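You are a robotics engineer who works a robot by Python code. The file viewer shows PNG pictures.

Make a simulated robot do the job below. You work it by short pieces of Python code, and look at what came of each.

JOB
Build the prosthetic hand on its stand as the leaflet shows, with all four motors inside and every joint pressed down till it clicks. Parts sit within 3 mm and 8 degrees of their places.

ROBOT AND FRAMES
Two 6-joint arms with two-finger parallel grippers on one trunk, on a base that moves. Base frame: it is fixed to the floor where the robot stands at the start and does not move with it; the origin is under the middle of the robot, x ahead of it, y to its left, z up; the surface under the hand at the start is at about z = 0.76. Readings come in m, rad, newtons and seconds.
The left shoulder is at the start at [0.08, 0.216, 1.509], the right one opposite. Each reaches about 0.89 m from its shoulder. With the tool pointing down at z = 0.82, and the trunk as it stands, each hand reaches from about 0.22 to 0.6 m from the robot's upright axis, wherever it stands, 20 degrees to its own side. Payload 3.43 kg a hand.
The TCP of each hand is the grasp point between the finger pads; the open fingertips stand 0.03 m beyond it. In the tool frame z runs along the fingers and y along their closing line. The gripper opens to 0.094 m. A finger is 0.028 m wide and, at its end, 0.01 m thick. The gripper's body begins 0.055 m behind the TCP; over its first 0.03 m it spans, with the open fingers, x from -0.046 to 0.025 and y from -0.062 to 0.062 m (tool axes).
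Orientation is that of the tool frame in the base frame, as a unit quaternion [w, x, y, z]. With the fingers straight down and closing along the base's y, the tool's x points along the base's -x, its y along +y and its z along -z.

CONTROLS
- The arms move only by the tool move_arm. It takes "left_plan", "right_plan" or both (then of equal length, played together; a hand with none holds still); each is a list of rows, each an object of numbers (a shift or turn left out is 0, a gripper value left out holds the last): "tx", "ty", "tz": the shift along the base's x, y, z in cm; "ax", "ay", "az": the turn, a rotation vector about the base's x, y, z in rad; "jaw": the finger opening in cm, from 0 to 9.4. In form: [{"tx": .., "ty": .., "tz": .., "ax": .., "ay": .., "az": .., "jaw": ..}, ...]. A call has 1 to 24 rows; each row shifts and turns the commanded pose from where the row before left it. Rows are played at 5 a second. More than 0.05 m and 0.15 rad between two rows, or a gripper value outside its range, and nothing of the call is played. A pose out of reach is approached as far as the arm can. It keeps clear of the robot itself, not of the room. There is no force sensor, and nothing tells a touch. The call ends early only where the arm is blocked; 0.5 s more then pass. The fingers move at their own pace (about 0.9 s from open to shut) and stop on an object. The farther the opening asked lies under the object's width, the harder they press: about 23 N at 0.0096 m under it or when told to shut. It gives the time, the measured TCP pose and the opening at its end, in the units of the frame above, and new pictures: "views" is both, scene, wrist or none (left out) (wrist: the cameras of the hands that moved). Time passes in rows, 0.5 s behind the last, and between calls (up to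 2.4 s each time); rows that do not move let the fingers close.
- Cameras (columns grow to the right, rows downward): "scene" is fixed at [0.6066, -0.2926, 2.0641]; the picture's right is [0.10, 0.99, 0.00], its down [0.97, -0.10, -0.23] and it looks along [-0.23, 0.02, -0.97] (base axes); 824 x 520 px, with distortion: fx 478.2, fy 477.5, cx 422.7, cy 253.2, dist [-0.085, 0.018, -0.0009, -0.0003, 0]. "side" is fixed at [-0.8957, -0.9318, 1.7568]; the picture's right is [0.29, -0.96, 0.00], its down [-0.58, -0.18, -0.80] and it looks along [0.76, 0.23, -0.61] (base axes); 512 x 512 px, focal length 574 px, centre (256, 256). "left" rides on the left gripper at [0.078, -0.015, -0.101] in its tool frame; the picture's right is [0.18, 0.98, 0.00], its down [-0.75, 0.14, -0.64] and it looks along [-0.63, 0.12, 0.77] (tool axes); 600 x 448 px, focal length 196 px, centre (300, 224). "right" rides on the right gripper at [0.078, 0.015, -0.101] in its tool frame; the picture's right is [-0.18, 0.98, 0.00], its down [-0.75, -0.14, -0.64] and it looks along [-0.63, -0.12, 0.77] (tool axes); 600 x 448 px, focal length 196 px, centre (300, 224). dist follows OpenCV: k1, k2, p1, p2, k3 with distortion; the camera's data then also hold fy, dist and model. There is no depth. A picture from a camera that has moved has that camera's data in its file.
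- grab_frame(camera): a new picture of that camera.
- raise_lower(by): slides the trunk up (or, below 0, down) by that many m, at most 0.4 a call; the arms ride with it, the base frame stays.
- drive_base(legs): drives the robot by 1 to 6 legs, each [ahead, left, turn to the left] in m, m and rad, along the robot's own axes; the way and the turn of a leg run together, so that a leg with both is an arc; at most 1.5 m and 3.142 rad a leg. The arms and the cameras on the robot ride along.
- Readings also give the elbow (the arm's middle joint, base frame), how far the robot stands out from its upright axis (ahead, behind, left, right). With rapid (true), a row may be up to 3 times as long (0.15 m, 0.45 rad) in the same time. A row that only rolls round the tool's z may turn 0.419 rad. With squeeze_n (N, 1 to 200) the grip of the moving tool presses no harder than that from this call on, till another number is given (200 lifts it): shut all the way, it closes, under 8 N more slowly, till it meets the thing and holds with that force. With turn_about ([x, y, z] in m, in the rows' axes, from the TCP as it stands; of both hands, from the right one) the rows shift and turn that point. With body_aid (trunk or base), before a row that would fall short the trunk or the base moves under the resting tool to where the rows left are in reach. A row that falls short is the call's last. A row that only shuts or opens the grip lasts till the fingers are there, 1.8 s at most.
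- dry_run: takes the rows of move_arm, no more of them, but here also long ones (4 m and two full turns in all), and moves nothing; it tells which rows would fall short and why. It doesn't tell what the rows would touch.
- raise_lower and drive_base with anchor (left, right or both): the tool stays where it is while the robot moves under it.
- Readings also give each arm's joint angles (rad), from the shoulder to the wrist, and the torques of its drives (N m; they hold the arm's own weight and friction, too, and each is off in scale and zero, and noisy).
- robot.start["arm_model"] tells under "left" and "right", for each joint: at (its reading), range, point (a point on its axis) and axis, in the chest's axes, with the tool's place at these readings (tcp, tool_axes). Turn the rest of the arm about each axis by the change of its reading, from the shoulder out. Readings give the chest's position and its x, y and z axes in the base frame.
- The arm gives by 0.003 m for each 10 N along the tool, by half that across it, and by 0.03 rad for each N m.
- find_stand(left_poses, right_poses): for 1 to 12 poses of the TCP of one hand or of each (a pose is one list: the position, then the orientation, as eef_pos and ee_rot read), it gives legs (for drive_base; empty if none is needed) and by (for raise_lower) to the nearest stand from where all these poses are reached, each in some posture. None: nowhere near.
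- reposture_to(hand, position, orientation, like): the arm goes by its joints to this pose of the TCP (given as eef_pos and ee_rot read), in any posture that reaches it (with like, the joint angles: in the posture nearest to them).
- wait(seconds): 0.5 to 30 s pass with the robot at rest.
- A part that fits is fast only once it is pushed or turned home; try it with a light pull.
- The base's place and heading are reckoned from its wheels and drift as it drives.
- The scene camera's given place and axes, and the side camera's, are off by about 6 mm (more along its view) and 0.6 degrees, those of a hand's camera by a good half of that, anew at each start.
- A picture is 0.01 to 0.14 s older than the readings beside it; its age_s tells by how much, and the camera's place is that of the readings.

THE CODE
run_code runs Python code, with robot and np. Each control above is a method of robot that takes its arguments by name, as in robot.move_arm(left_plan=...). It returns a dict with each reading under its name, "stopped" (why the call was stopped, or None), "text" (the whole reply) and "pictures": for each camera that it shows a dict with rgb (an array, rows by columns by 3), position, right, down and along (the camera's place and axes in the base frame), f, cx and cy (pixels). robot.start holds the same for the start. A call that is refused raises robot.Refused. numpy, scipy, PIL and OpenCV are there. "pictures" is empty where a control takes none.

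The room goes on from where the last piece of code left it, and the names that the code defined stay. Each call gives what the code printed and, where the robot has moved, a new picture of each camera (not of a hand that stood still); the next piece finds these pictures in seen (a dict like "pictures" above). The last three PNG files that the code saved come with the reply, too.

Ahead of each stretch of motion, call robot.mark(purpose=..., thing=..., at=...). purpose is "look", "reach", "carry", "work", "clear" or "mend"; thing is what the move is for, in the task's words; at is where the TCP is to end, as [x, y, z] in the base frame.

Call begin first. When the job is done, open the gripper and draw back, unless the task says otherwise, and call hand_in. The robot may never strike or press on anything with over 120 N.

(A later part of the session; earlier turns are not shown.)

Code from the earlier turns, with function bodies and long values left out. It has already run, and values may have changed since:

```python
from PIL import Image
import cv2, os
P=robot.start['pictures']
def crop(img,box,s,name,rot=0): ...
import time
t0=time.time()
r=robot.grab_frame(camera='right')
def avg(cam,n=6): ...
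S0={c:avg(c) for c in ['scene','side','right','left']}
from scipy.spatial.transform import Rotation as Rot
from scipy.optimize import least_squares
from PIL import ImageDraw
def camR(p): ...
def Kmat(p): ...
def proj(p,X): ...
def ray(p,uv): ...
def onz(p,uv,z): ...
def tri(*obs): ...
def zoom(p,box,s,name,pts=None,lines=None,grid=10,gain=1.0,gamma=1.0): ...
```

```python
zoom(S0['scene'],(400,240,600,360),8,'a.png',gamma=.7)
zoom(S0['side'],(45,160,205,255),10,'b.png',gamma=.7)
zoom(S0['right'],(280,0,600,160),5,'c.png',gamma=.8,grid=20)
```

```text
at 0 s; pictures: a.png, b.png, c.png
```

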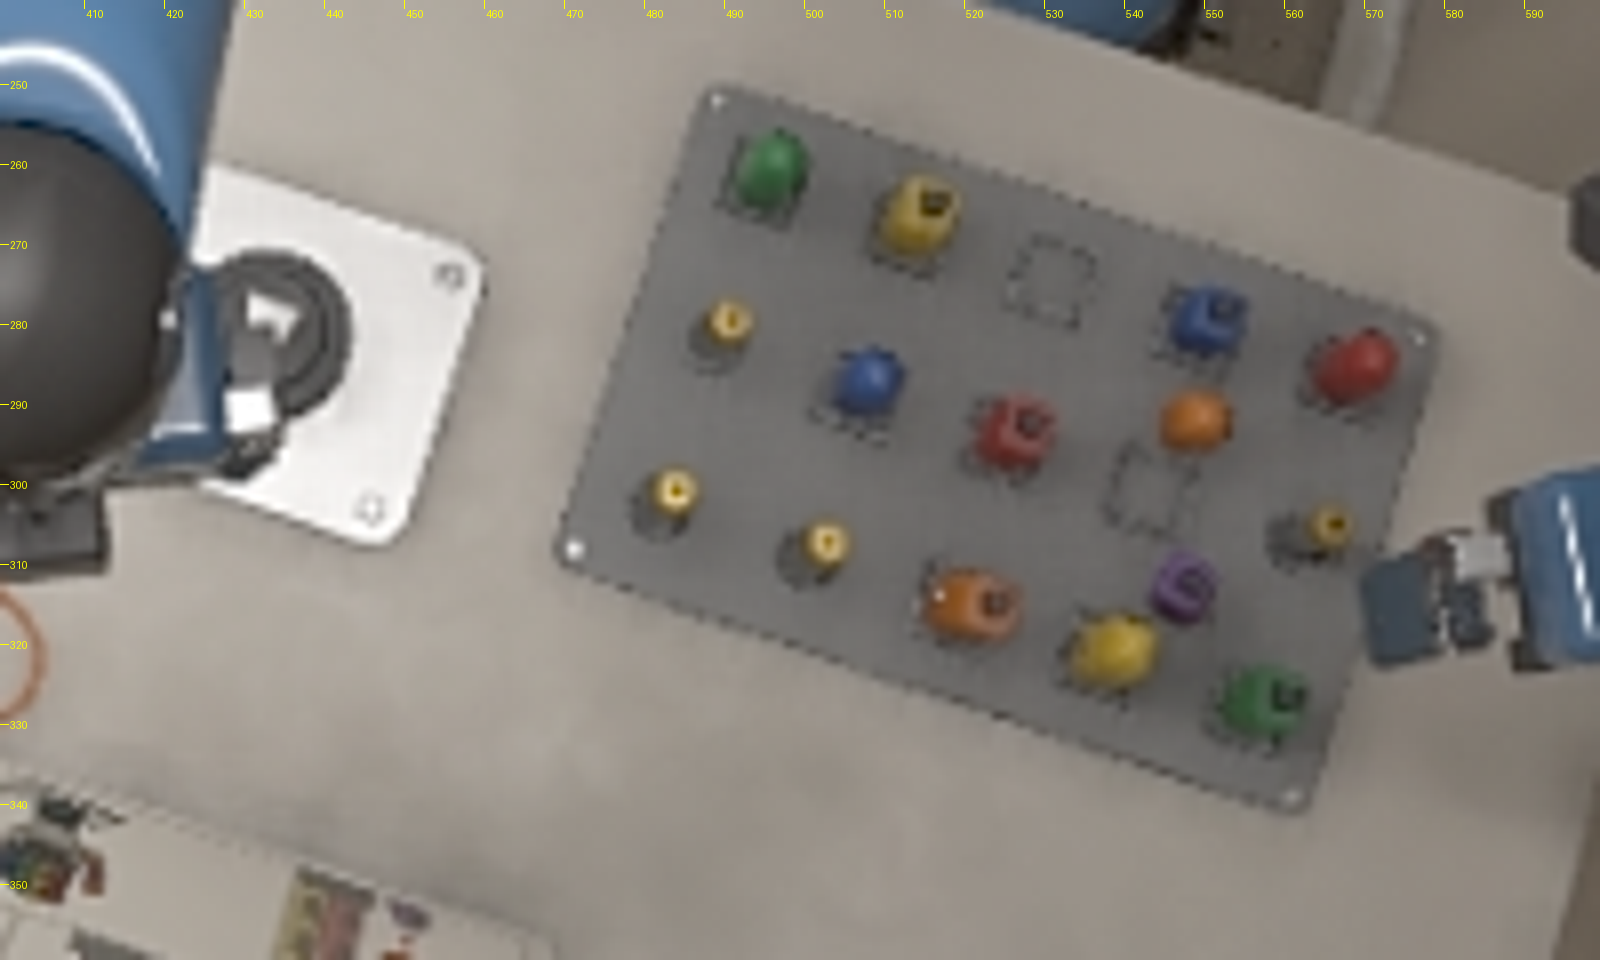

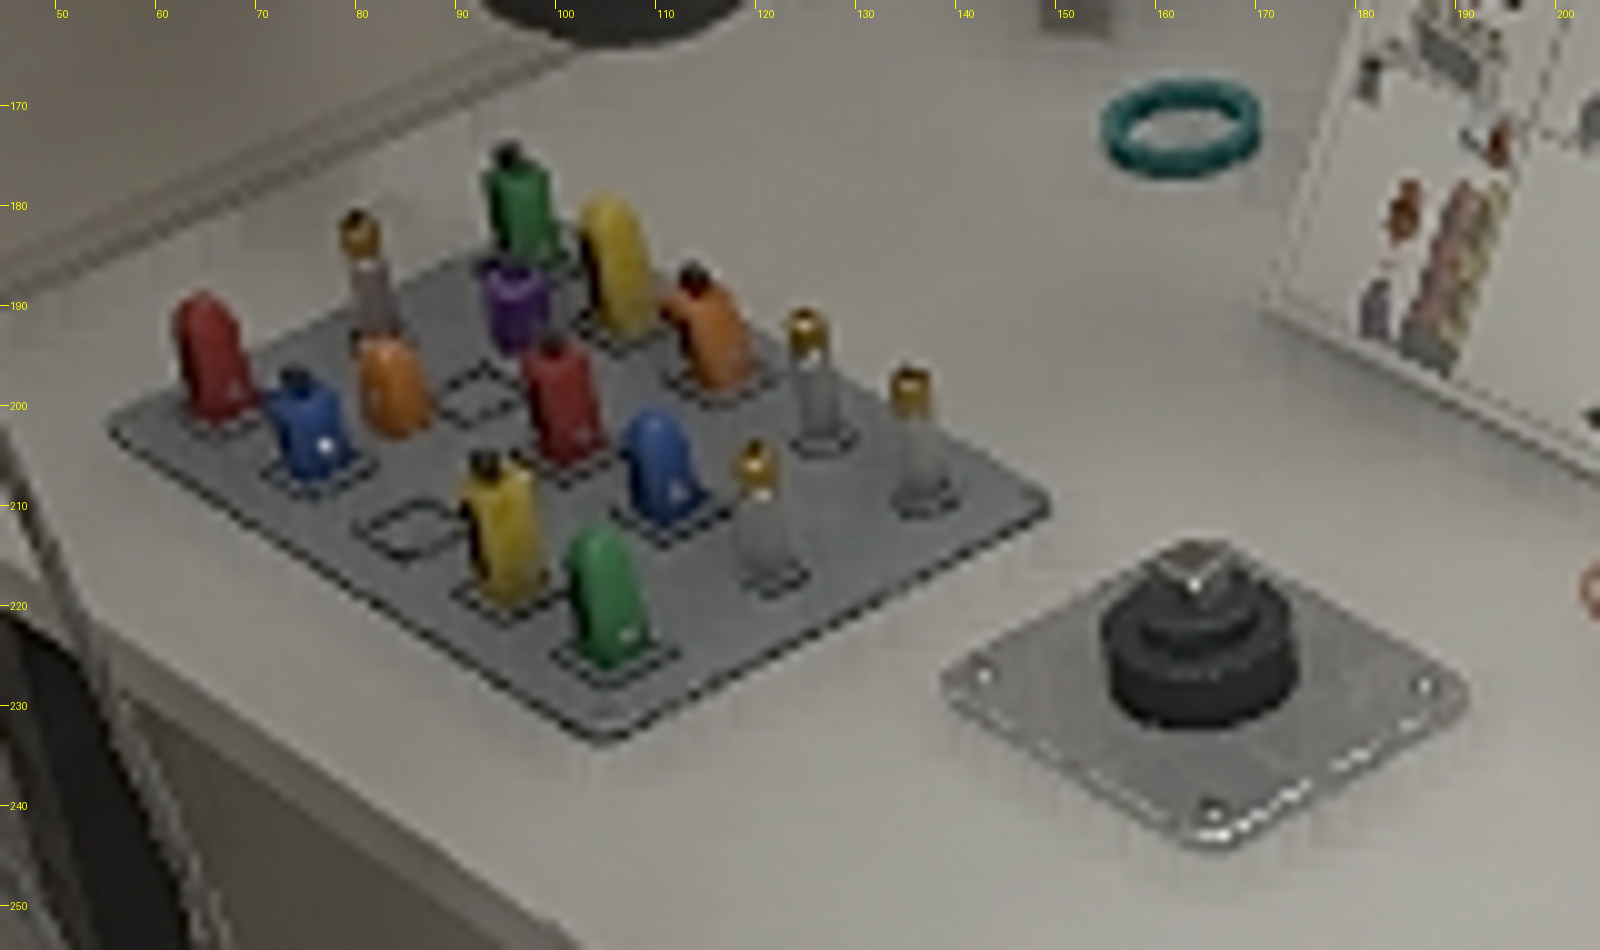

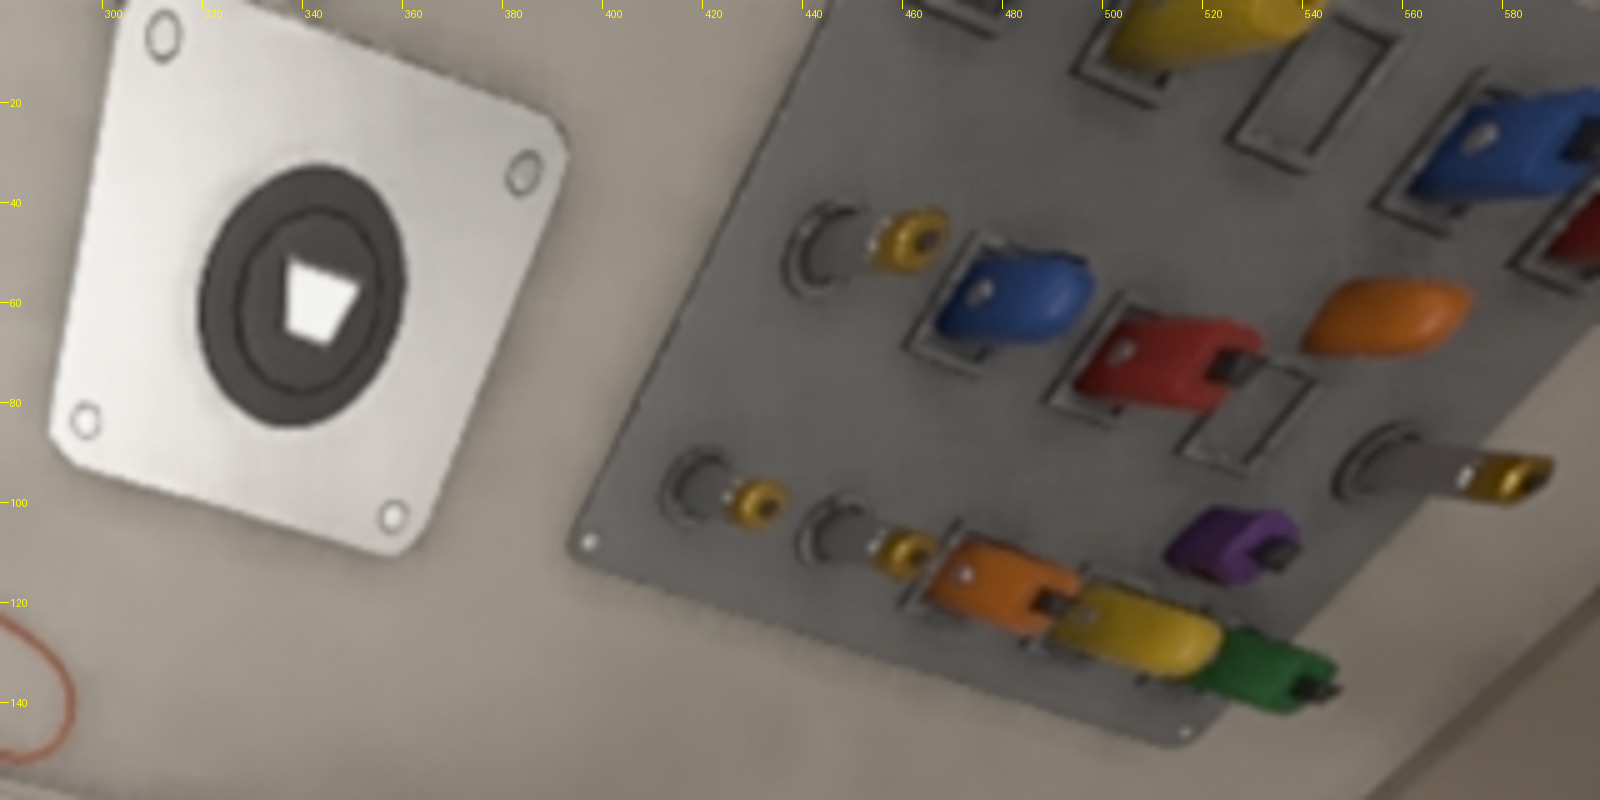

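```python
sc,sd,R0,L0=S0['scene'],S0['side'],S0['right'],S0['left']
print('stand screws')
print('near-left', tri((sc,(455.6,273.9)),(sd,(143,226.9)),(R0,(384.3,34.2))))
print('far-left', tri((sc,(445.7,303.1)),(R0,(358.2,102.7))))
print('near-right', tri((sd,(165.9,240.6)),(R0,(312.2,6.5))))
print('far-right', tri((sd,(187,228.1)),(R0,(296.7,83.6))))
print('tray screws')
print(tri((sc,(471.3,308)),(R0,(397.5,107.7)),(L0,(93.3,20.3))))
print(tri((sc,(560.8,339)),(R0,(516.7,146)),(L0,(278.3,148.8))))
print(tri((sc,(576.9,281.7)),(L0,(349.8,37.8))))
print('peg', tri((sd,(164,215.2)),(R0,(342.7,60))))
print('motors')
print(tri((sc,(490.9,279.3)),(sd,(120,204)),(R0,(465,47.5))))
print(tri((sc,(484,300.7)),(sd,(135.3,196.4)),(R0,(433,100.7)),(L0,(82.5,5.2))))
print(tri((sc,(503,307.2)),(sd,(124.9,190.7)),(R0,(463,111)),(L0,(142,46.3))))
print(tri((sc,(566.4,305)),(sd,(80.2,181.1)),(R0,(585.5,94)),(L0,(295,95.3))))
print('ring',tri((sc,(502.3,394.4)),(sd,(162.8,172.2))))
print('wrist',tri((sc,(352.3,202.4)),(sd,(196.7,282.2))))
print('bar red',tri((sc,(131.8,193.2)),(sd,(449.8,367.2))),'blue',tri((sc,(153.5,184.1)),(sd,(419.8,367.8))))
print('palm thumb peg',tri((sc,(533.5,414.4)),(sd,(151.3,154.1))))
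print('palm holes',tri((sc,(541.7,426.3)),(sd,(151.3,140.5))),tri((sc,(553.5,452.3)),(sd,(153.8,132.5))))
print('table corner',onz(sc,(560.5,478.5),.76),onz(sc,(604,265),.76),onz(sc,(0,71),.76), onz(sc,(330,175),.76), onz(sc,(300,390),.76))
print('leaflet',tri((sc,(273.3,359.5)),(sd,(301.4,140.7))), tri((sc,(459.5,425.5)),(sd,(204,104))), tri((sc,(324,309)),(sd,(267,238.5))), tri((sc,(468.5,357.5)),(sd,(171,190))))
zoom(S0['scene'],(480,370,580,480),10,'a.png',gamma=.7)
zoom(S0['side'],(130,115,190,185),14,'b.png',gamma=.7)
zoom(S0['side'],(175,268,220,310),18,'c.png',gamma=.6)
```

```text
stand screws
near-left (array([ 0.3747, -0.1823,  0.7751]), [1.6, 0.5, 2.81])
far-left (array([ 0.4511, -0.2157,  0.7626]), [1.0, 1.87])
near-right (array([ 0.3306, -0.2793,  0.7759]), [0.12, 0.32])
far-right (array([ 0.4061, -0.3146,  0.7779]), [0.08, 0.18])
tray screws
(array([ 0.4707, -0.1493,  0.7648]), [1.39, 2.4, 2.22])
(array([0.5801, 0.083 , 0.7633]), [1.11, 1.23, 1.33])
(array([0.431, 0.149, 0.785]), [0.44, 1.43])
peg (array([ 0.3897, -0.2511,  0.8222]), [0.01, 0.04])
motors
(array([ 0.4069, -0.0952,  0.8199]), [1.71, 0.77, 4.11])
(array([ 0.4606, -0.1192,  0.8177]), [1.23, 1.39, 3.69, 3.01])
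(array([ 0.4824, -0.0719,  0.8177]), [1.29, 1.34, 3.8, 3.27])
(array([0.4944, 0.0956, 0.8168]), [1.55, 1.53, 5.48, 1.52])
ring (array([ 0.7069, -0.0954,  0.7736]), [0.83, 0.63])
wrist (array([ 0.1498, -0.4459,  0.8025]), [1.31, 1.42])
bar red (array([ 0.0481, -1.0855,  0.7962]), [1.01, 1.26]) blue (array([ 0.0272, -1.0219,  0.7955]), [1.29, 1.61])
palm thumb peg (array([ 0.7627, -0.0282,  0.8064]), [1.03, 0.75])
palm holes (array([ 0.7883, -0.0208,  0.8464]), [1.14, 0.8]) (array([ 0.8526, -0.0004,  0.8456]), [1.09, 0.74])
table corner [0.9358 0.0316 0.76  ] [0.3899 0.2436 0.76  ] [-0.4592 -1.5956  0.76  ] [ 0.0413 -0.5072  0.76  ] [ 0.6418 -0.6239  0.76  ]
leaflet (array([ 0.5672, -0.6128,  1.0313]), [1.96, 1.42]) (array([ 0.744 , -0.2401,  1.026 ]), [5.6, 3.61]) (array([ 0.4351, -0.5506,  0.768 ]), [2.27, 2.05]) (array([ 0.6027, -0.1723,  0.7741]), [0.9, 0.73])
at 0 s; pictures: a.png, b.png, c.png
```

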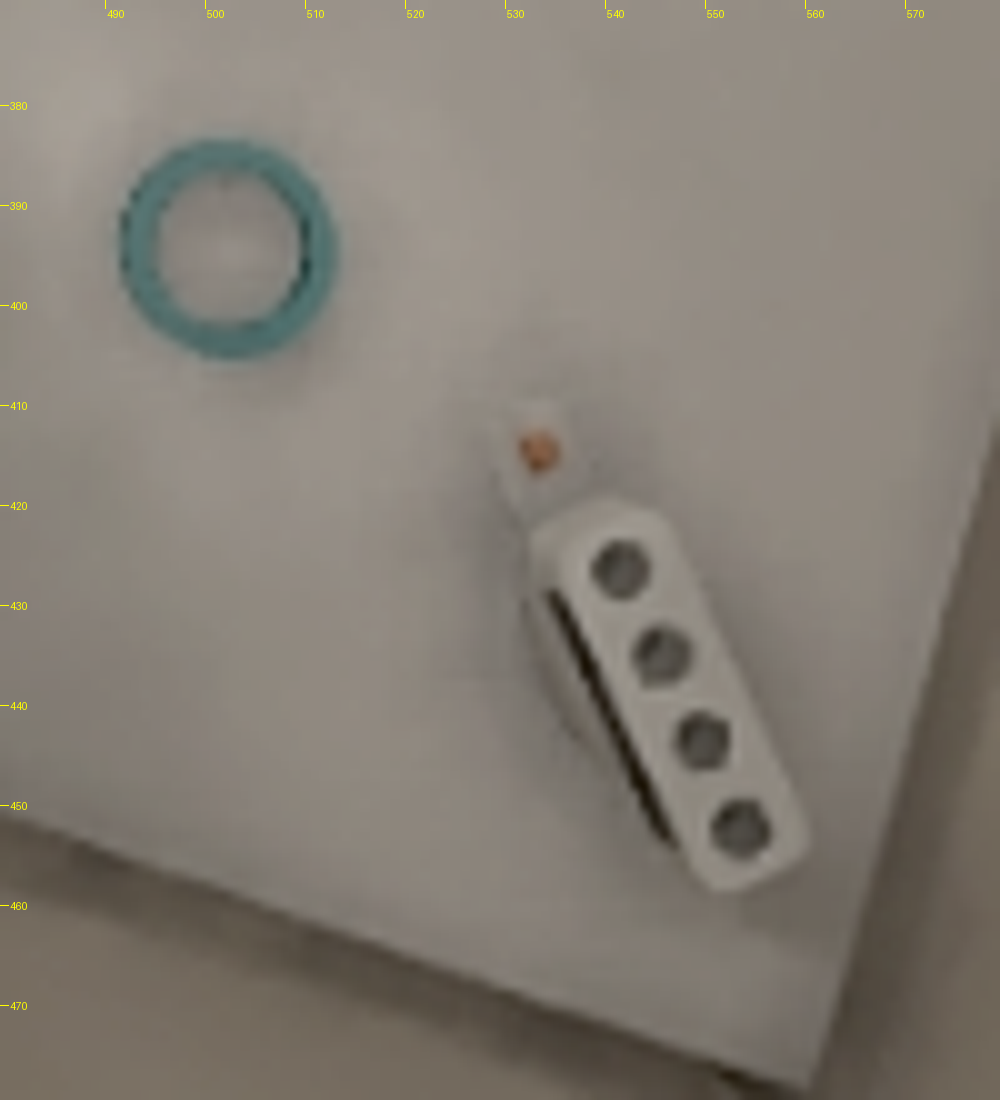

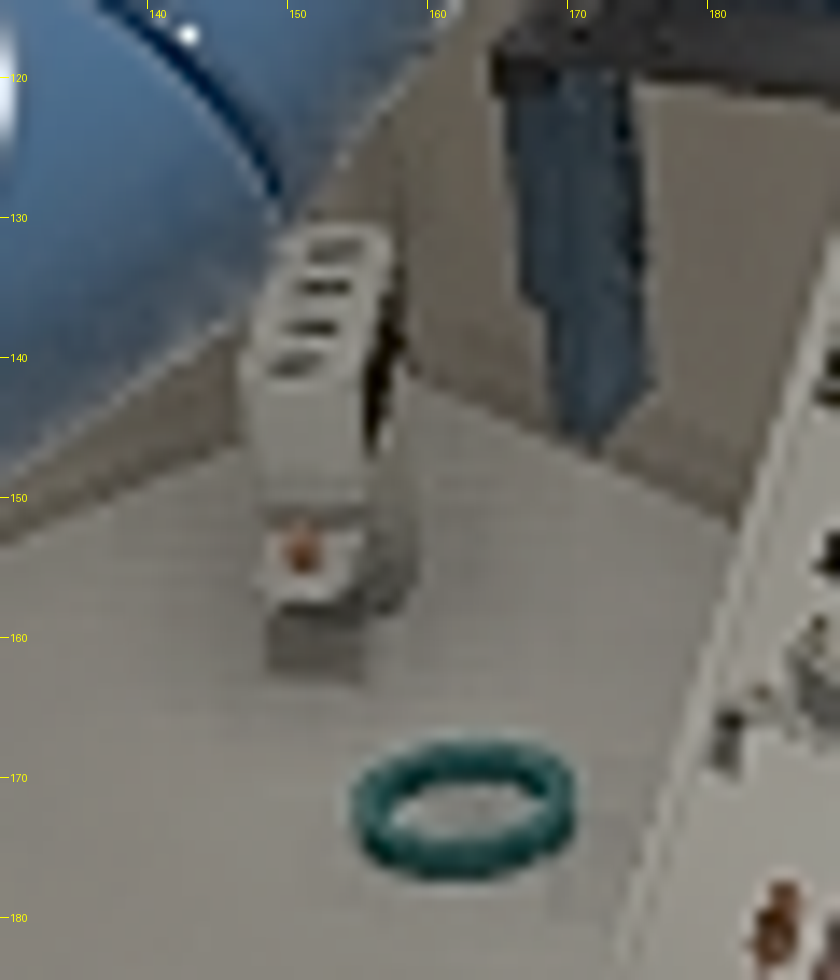

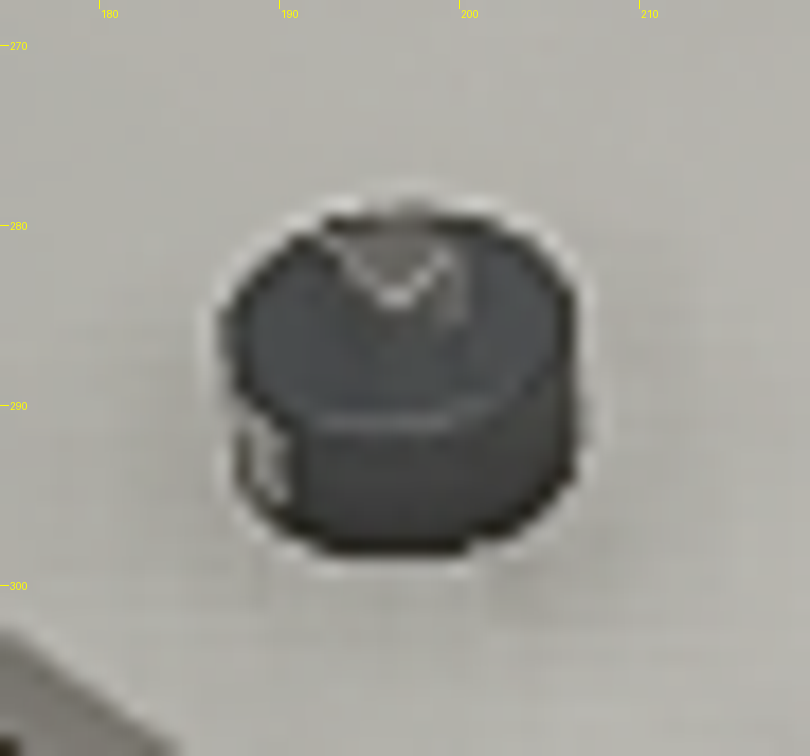

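```python
AM=robot.start['arm_model']
def rotv(a,t): return Rot.from_rotvec(np.array(a)*t).as_matrix()
def fk(side,q,chest=np.array([0,0,1.509]),hd=0.):
    m=AM[side]; R=np.eye(3); t=np.zeros(3); pts=[]
    for i in range(7):
        p=np.array(m['point'][i]); pts.append(R@p+t)
        if i==2: continue
        a=np.array(m['axis'][i]); a/=np.linalg.norm(a)
        Ri=rotv(a,q[i]-m['at'][i]); t=t+R@(p-Ri@p); R=R@Ri
    Rz=rotv([0,0,1],hd)
    return Rz@(R@np.array(m['tcp'])+t)+chest, Rz@R@np.array(m['tool_axes']).T, np.array(pts)@Rz.T+chest
def ik(side,pos,Rm,chest=np.array([0,0,1.509]),hd=0.,q0=None):
    m=AM[side]; idx=[0,1,3,4,5,6]; rg=np.array(m['range'])[idx]
    q0=np.array(m['at'] if q0 is None else q0,float)
    def full(x):
        q=np.zeros(7); q[idx]=x; return q
    def f(x):
        p,R,_=fk(side,full(x),chest,hd)
        return np.r_[p-pos,0.2*Rot.from_matrix(R@Rm.T).as_rotvec()]
    s=least_squares(f,np.clip(q0[idx],rg[:,0]+1e-4,rg[:,1]-1e-4),bounds=(rg[:,0],rg[:,1]),max_nfev=60)
    return full(s.x),np.linalg.norm(s.fun)
def q2R(q): return Rot.from_quat([q[1],q[2],q[3],q[0]]).as_matrix()
def R2q(R): 
    q=Rot.from_matrix(R).as_quat(); return [q[3],q[0],q[1],q[2]]
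RD=np.diag([-1.,1,-1])
def toolR(yaw,tilt=0.):
    # yaw deg about z; tilt deg about tool y, + = fingers point away from camera side
    return rotv([0,0,1],np.radians(yaw))@RD@rotv([0,1,0],-np.radians(tilt))
print(toolR(0,20))
TH=np.radians(-24.8); U=np.array([np.cos(TH),np.sin(TH),0]); V=np.array([-np.sin(TH),np.cos(TH),0])
def uvz(X): X=np.array(X); return np.stack([X@U,X@V,X[...,2]],-1)
for n,uv in [('leg mid',(231,483)),('leg left',(84,357)),('base',(150,390)),('base',(158,420)),('base',(120,463)),('base',(50,500))]:
    print(n,onz(sd,uv,0.0 if 'leg' in n else 0.2),uvz(onz(sd,uv,0.0 if 'leg' in n else .2)))
for uv in [(637,10),(610,130),(578,250)]:
    print('skirting',uvz(onz(sc,uv,0.0)))
for uv in [(560.5,478.5),(600,345),(0,71),(330,175),(570,258),(300,390),(0,280)]:
    print('table',uvz(onz(sc,uv,.765)))
zoom(sc,(400,0,824,520),2.6,'a.png',gamma=.6,grid=20)
zoom(sd,(0,0,512,512),2.6,'b.png',gamma=.6,grid=20)
```

```text
[[-0.9397  0.      0.342 ]
 [ 0.      1.      0.    ]
 [-0.342   0.     -0.9397]]
leg mid [ 0.095  -0.5403  0.    ] [ 0.3129 -0.4506  0.    ]
leg left [0.4494 0.2207 0.    ] [0.3154 0.3888 0.    ]
base [ 0.2283 -0.2061  0.2   ] [ 0.2937 -0.0913  0.2   ]
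base [ 0.1233 -0.2846  0.2   ] [ 0.2313 -0.2067  0.2   ]
base [-0.0544 -0.2407  0.2   ] [ 0.0516 -0.2414  0.2   ]
base [-0.2209 -0.1049  0.2   ] [-0.1565 -0.1878  0.2   ]
skirting [-1.39    0.4719  0.    ]
skirting [-0.6515  0.4873  0.    ]
skirting [-0.0226  0.4859  0.    ]
table [0.8356 0.4195 0.765 ]
table [0.4725 0.4278 0.765 ]
table [ 0.254  -1.6349  0.765 ]
table [ 0.2519 -0.4414  0.765 ]
table [0.2652 0.2859 0.765 ]
table [ 0.8437 -0.2961  0.765 ]
table [ 0.8648 -1.2541  0.765 ]
at 0 s; pictures: a.png, b.png
```

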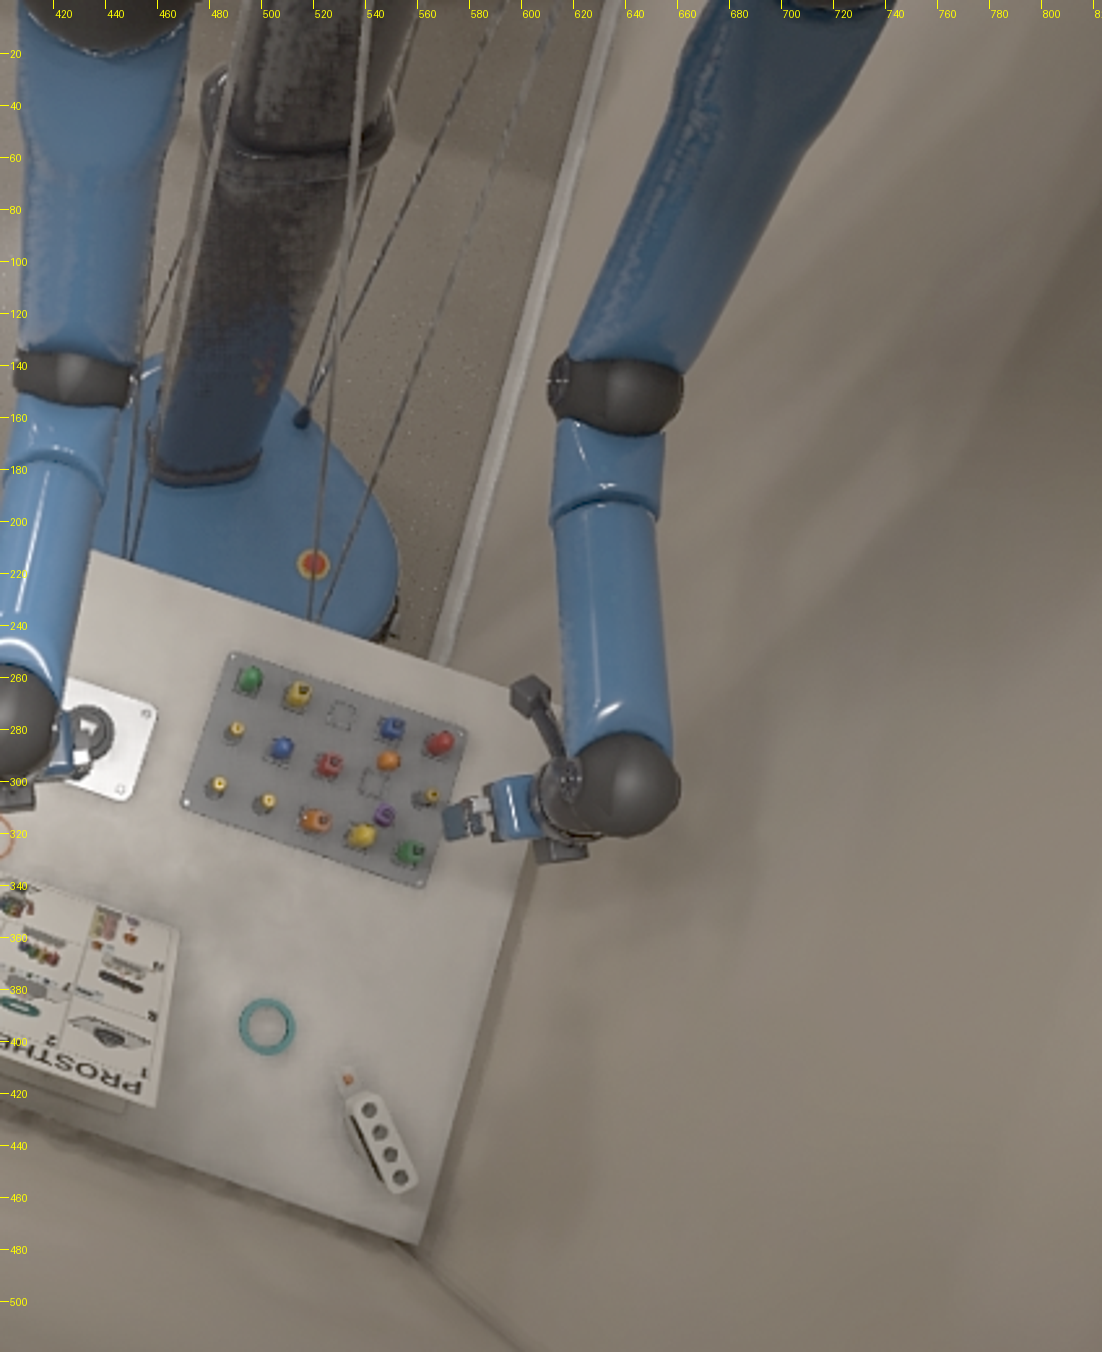

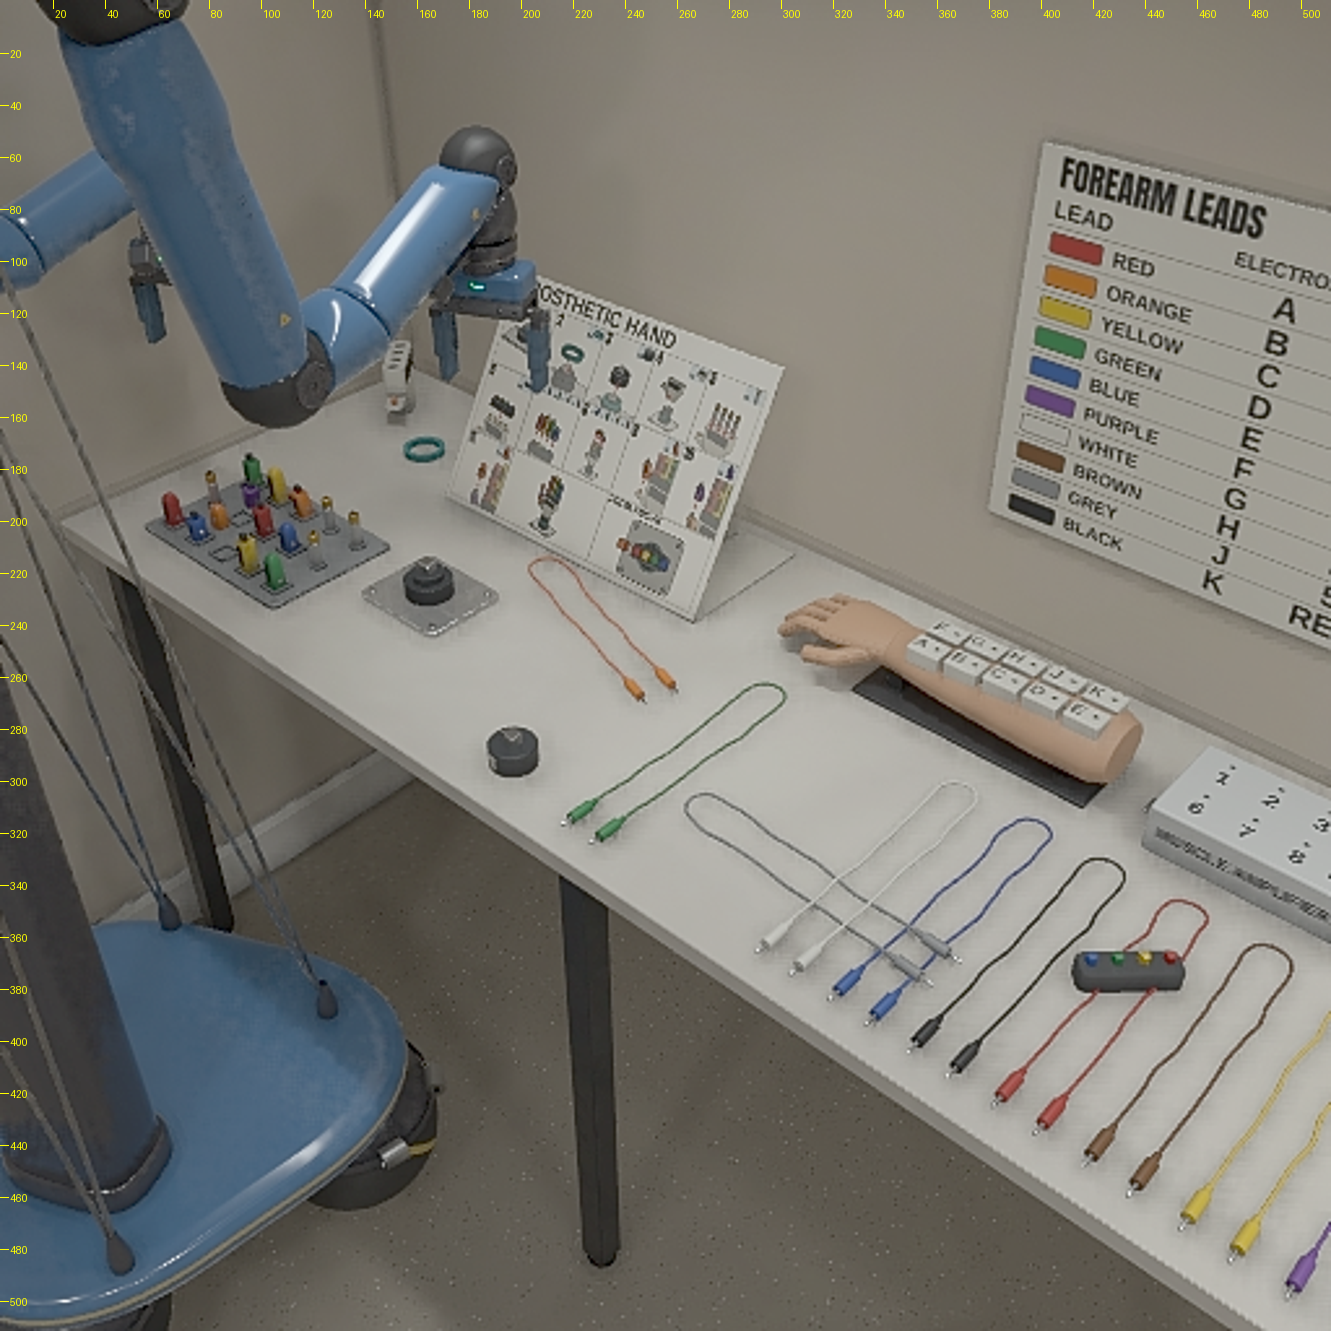

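```python
for dz in np.arange(0.30,0.80,0.04):
    ok=[]
    for d in np.arange(0.12,0.72,0.01):
        q,e=ik('left',np.array([0.08+d,0.216,1.509-dz]),toolR(0))
        if e<5e-4 and q[3]>0.25 and q[5]>-1.97: ok.append(d)
    print(round(dz,2),(round(min(ok),2),round(max(ok),2)) if ok else None)
for uv in [(552,235),(548,215),(535,185),(515,152),(520,217),(516,161),(553,243),(545,247)]:
    print('sc',onz(sc,uv,0.2))
for uv in [(65,353),(125,388),(46,485),(156,405),(150,425),(110,460),(60,490),(0,505),(100,362),(135,375)]:
    print('sd',onz(sd,uv,0.2))
for uv in [(135,465),(160,450),(168,425)]:
    print('wheel',onz(sd,uv,0.05))
print(tri((sc,(520,217)),(sd,(65,355))))
```

```text
0.3 (np.float64(0.63), np.float64(0.67))
0.34 (np.float64(0.6), np.float64(0.67))
0.38 (np.float64(0.56), np.float64(0.66))
0.42 (np.float64(0.51), np.float64(0.64))
0.46 (np.float64(0.12), np.float64(0.63))
0.5 (np.float64(0.12), np.float64(0.61))
0.54 (np.float64(0.12), np.float64(0.59))
0.58 (np.float64(0.12), np.float64(0.57))
0.62 (np.float64(0.12), np.float64(0.54))
0.66 (np.float64(0.12), np.float64(0.51))
0.7 (np.float64(0.12), np.float64(0.47))
0.74 (np.float64(0.12), np.float64(0.42))
0.78 (np.float64(0.12), np.float64(0.36))
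sc [0.1513 0.2828 0.2   ]
sc [0.0654 0.2804 0.2   ]
sc [-0.0697  0.2477  0.2   ]
sc [-0.2259  0.1868  0.2   ]
sc [0.0623 0.1637 0.2   ]
sc [-0.1845  0.1847  0.2   ]
sc [0.1849 0.2813 0.2   ]
sc [0.1981 0.246  0.2   ]
sd [0.2932 0.1663 0.2   ]
sd [ 0.211  -0.1201  0.2   ]
sd [-0.1836 -0.0672  0.2   ]
sd [ 0.1764 -0.2528  0.2   ]
sd [ 0.0979 -0.2682  0.2   ]
sd [-0.0542 -0.2067  0.2   ]
sd [-0.1853 -0.1152  0.2   ]
sd [-0.276   0.0229  0.2   ]
sd [0.2918 0.0217 0.2   ]
sd [ 0.2737 -0.1266  0.2   ]
wheel [ 0.0346 -0.2253  0.05  ]
wheel [ 0.1112 -0.2807  0.05  ]
wheel [ 0.2124 -0.2652  0.05  ]
(array([0.1372, 0.0771, 0.3867]), [11.95, 13.97])
at 0 s; pictures: none, as the robot has not moved
```

```python
for z in [.2,.25,.3,.35]:
    print(z,onz(sc,(516,161),z),onz(sd,(46,485),z),'|',onz(sd,(65,353),z),onz(sd,(125,388),z), onz(sc,(552,235),z))
# front right wire plane in side view; front left in scene
for z in [.7,.76]:
    print(onz(sc,(528,110),z),onz(sc,(531,80),z), onz(sd,(45,230),z), onz(sd,(60,260),z))
def rect(p,src,W=1260,H=890):
    M=cv2.getPerspectiveTransform(np.float32(src),np.float32([[0,0],[W,0],[W,H],[0,H]]))
    return cv2.warpPerspective(p['rgb'],M,(W,H),flags=cv2.INTER_CUBIC)
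Image.fromarray(rect(sc,[(459.5,425.5),(273.3,359.5),(324,309),(468.5,357.5)])).save('a.png')
print(robot.find_stand(left_poses=[[0.707,-0.095,0.795]+R2q(toolR(-25)),[0.82,-0.01,0.85]+R2q(toolR(17.5)),[0.39,-0.25,0.96]+R2q(toolR(-115))]))
```

```text
0.2 [-0.1845  0.1847  0.2   ] [-0.1836 -0.0672  0.2   ] | [0.2932 0.1663 0.2   ] [ 0.211  -0.1201  0.2   ] [0.1513 0.2828 0.2   ]
0.25 [-0.1633  0.1719  0.25  ] [-0.2065 -0.0949  0.25  ] | [0.2551 0.1311 0.25  ] [ 0.1754 -0.1461  0.25  ] [0.1635 0.2673 0.25  ]
0.3 [-0.1421  0.1591  0.3   ] [-0.2293 -0.1227  0.3   ] | [0.2169 0.0958 0.3   ] [ 0.1399 -0.1722  0.3   ] [0.1757 0.2519 0.3   ]
0.35 [-0.1209  0.1463  0.35  ] [-0.2522 -0.1505  0.35  ] | [0.1787 0.0605 0.35  ] [ 0.1044 -0.1983  0.35  ] [0.1879 0.2365 0.35  ]
[-0.1433  0.1223  0.7   ] [-0.2508  0.15    0.7   ] [0.3646 0.1697 0.7   ] [0.2397 0.0353 0.7   ]
[-0.1103  0.104   0.76  ] [-0.2131  0.1306  0.76  ] [0.293  0.1072 0.76  ] [ 0.1752 -0.0196  0.76  ]
{'stopped': None, 'text': 'legs: None\nby: None', 'legs': None, 'by': None, 'pictures': {}}
at 0 s; pictures: scene, side, a.png
```

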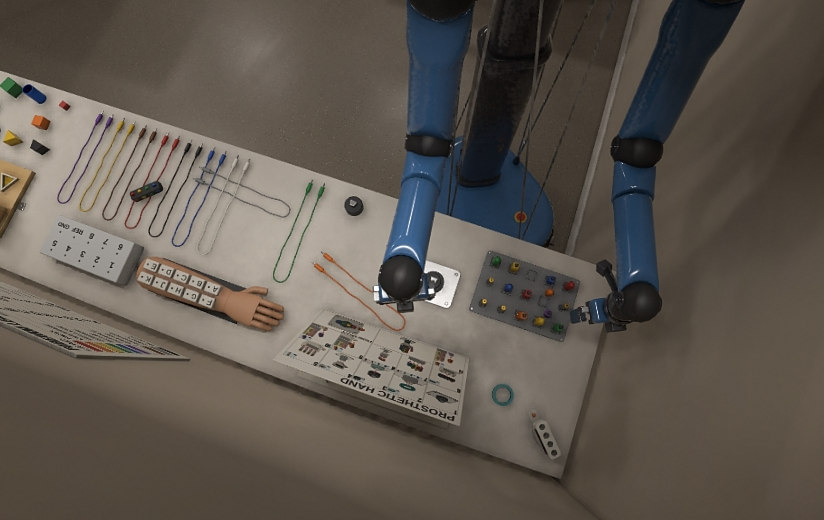

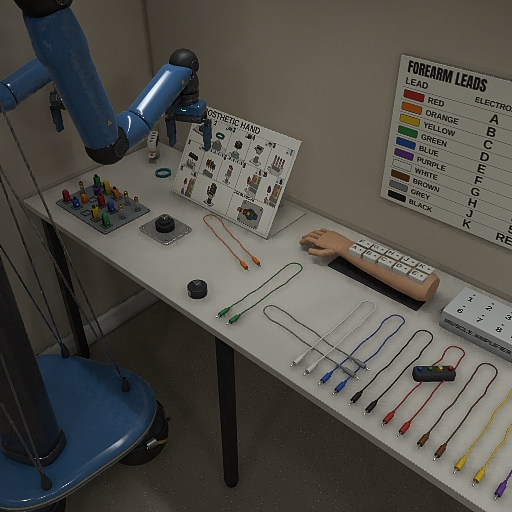

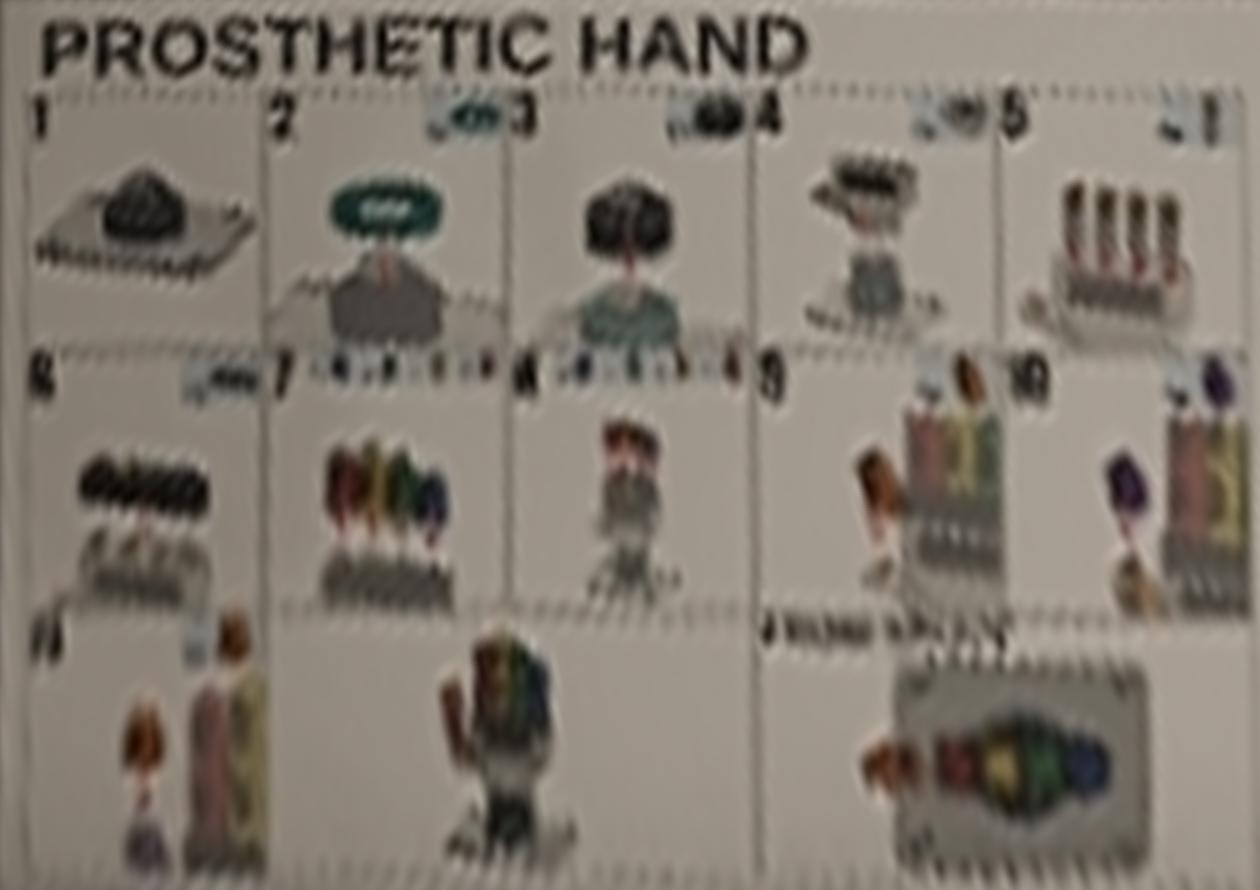

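```python
def plane(p,a,b):
    n=np.cross(ray(p,a)[0],ray(p,b)[0]); n/=np.linalg.norm(n); return n,n@p['position']
def line_at(P1,P2,z):
    return np.linalg.solve(np.array([P1[0],P2[0],[0,0,1]]),[P1[1],P2[1],z])
for nm,As,Bs in [('A',[((519.5,238),(537,0)),((523,238),(608,0))],[((63,345),(0,243)),((66,345),(0,183))]),('B',[((447,215),(489,10)),((450,215),(485,75))],[((123,378),(0,107)),((121,378),(0,170))])]:
    for a in As:
        for b in Bs:
            print(nm,[line_at(plane(sc,*a),plane(sd,*b),z) for z in (.25,.75,1.2)])
pts=np.r_[fk('left',AM['left']['at'])[2],fk('right',AM['right']['at'])[2]]
ln=[proj(sc,[[0,0,0],[0,0,1.5]])]
c=lambda r,z:np.array([[r*np.cos(t),r*np.sin(t),z] for t in np.linspace(0,6.29,40)])
zoom(sc,(380,0,780,400),2.6,'a.png',pts=proj(sc,pts),lines=ln+[proj(sc,c(.3,.2))],gamma=.6,grid=20)
zoom(sd,(0,0,300,512),2.4,'b.png',pts=proj(sd,pts),lines=[proj(sd,[[0,0,0],[0,0,1.5]]),proj(sd,c(.3,.2))],gamma=.6,grid=20)
```

```text
A [array([0.2537, 0.1153, 0.25  ]), array([0.096 , 0.0622, 0.75  ]), array([-0.0459,  0.0144,  1.2   ])]
A [array([0.2574, 0.1144, 0.25  ]), array([0.1452, 0.0508, 0.75  ]), array([ 0.0441, -0.0065,  1.2   ])]
A [array([0.2469, 0.1063, 0.25  ]), array([0.1322, 0.1098, 0.75  ]), array([0.029 , 0.1128, 1.2   ])]
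A [array([0.2488, 0.1054, 0.25  ]), array([0.1782, 0.0854, 0.75  ]), array([0.1146, 0.0674, 1.2   ])]
B [array([ 0.1575, -0.1748,  0.25  ]), array([ 0.0862, -0.1451,  0.75  ]), array([ 0.0221, -0.1183,  1.2   ])]
B [array([ 0.1577, -0.1749,  0.25  ]), array([ 0.0555, -0.1353,  0.75  ]), array([-0.0366, -0.0996,  1.2   ])]
B [array([ 0.1624, -0.1699,  0.25  ]), array([ 0.0964, -0.1348,  0.75  ]), array([ 0.037 , -0.1032,  1.2   ])]
B [array([ 0.1621, -0.1697,  0.25  ]), array([ 0.0655, -0.1235,  0.75  ]), array([-0.0214, -0.0818,  1.2   ])]
at 0 s; pictures: a.png, b.png
```

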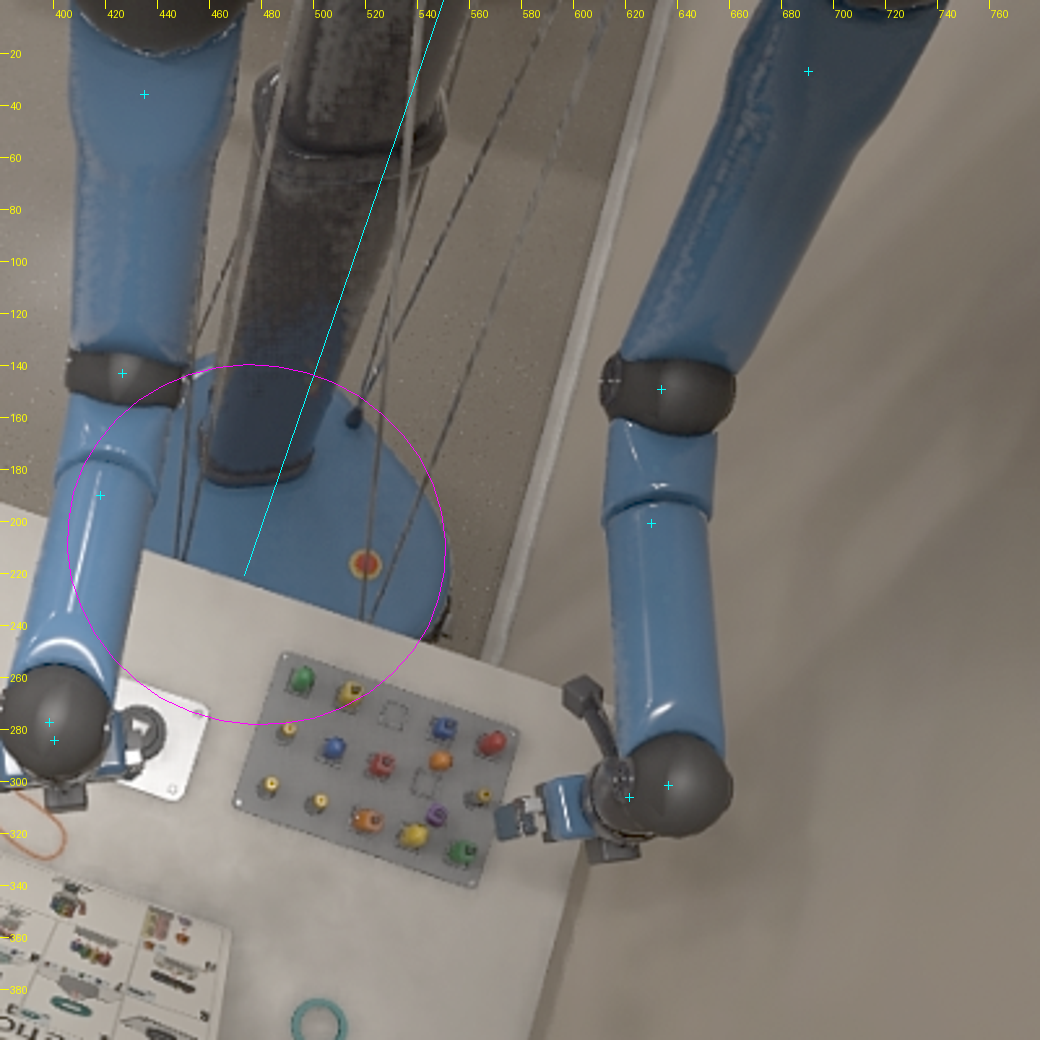

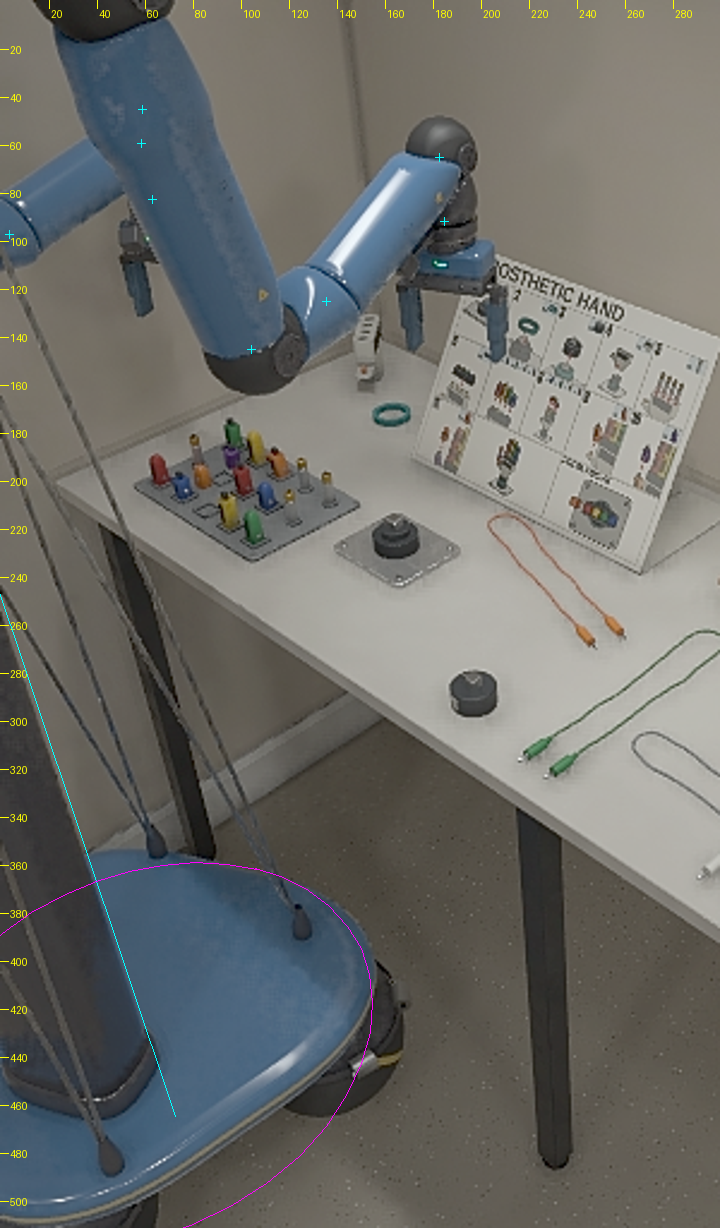

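```python
VIEWS=[]   # all stored pictures
LAST=dict(robot.start)
def keep(p,cam,tag,epoch,cmd=None):
    p=dict(p); p.update(cam=cam,tag=tag,epoch=epoch,cmd=None if cmd is None else np.array(cmd),id=len(VIEWS)); VIEWS.append(p); return p
for c in S0: S0[c]=keep(S0[c],c,'start',0)
def show(r):
    global LAST; LAST=r
    print('t',r['t'],'stopped',r['stopped'],'base',r['robot x, y, heading'],'chest',r['chest position'])
    for s in ('left','right'): print(s,r[s+'_eef_pos'],r[s+'_ee_rot'],'open',r[s+'_opening'],'q',r[s+'_joint angles'])
robot.mark(purpose='reach',thing='ring (face the table first)',at=[0.707,-0.095,0.795])
r=robot.drive_base(legs=[[0.040,-0.005,-0.607]]); show(r); EPOCH=1
```

```text
t 2.2 stopped None base [0.0349, -0.0181, -0.604] chest [0.0373, -0.0153, 1.5087]
left [0.5425, -0.23, 0.9953] [0.0, 0.298, 0.955, 0.0] open 0.094 q [-0.225, 0.325, 0.0, 1.436, 0.0, -1.763, 0.225]
right [0.2312, -0.5375, 1.0483] [0.0, 0.297, 0.955, 0.0] open 0.0938 q [0.267, 0.138, 0.0, 1.861, 0.0, -1.998, -0.267]
at 2 s; pictures: scene, right, left, side
```

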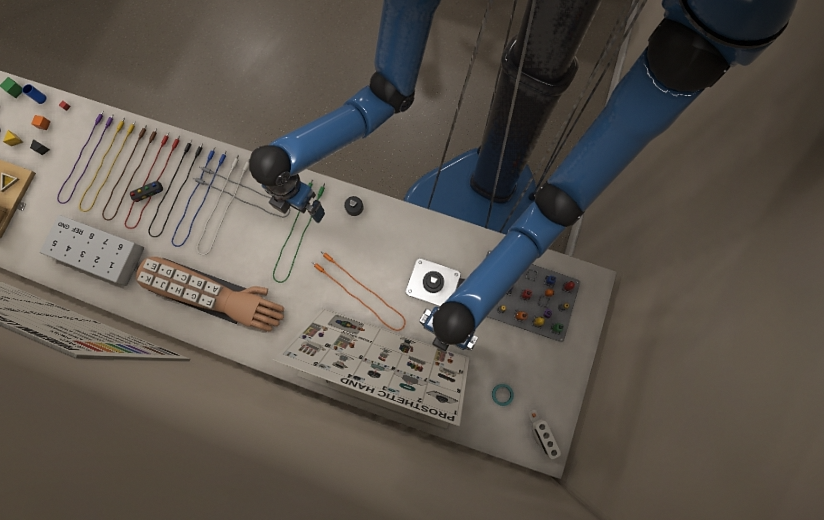

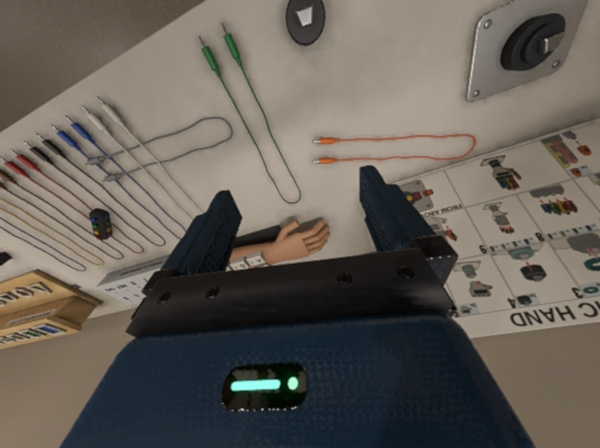

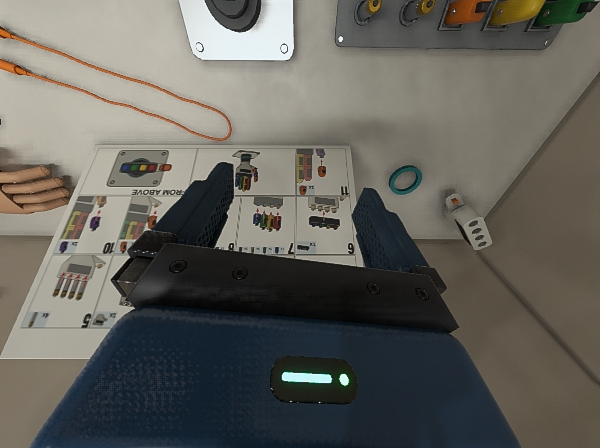

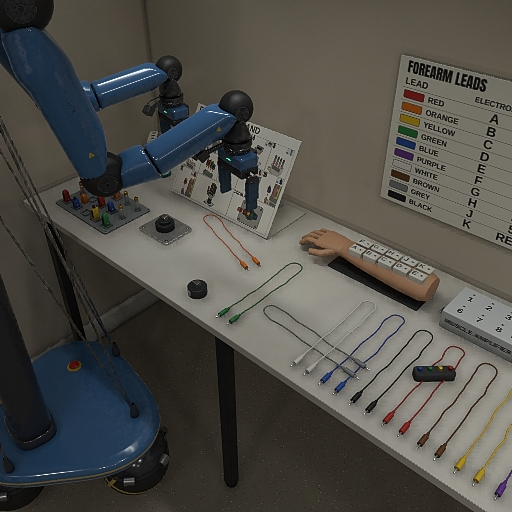

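```python
def snap(cam,tag,n=6):
    return keep(avg(cam,n),cam,tag,EPOCH,CMD.get(cam) if 'CMD' in globals() else None)
L1=snap('left','after drive'); R1=snap('right','after drive'); sc1=snap('scene','after drive',3)
zoom(L1,(0,130,370,370),4.4,None,grid=0,gamma=.8).rotate(180).save('a.png')
zoom(R1,(390,110,600,345),5.5,None,grid=0,gamma=.7).rotate(180).save('b.png')
zoom(L1,(375,150,515,265),10,'c.png',gamma=.8)
```

```text
at 2 s; pictures: a.png, b.png, c.png
```

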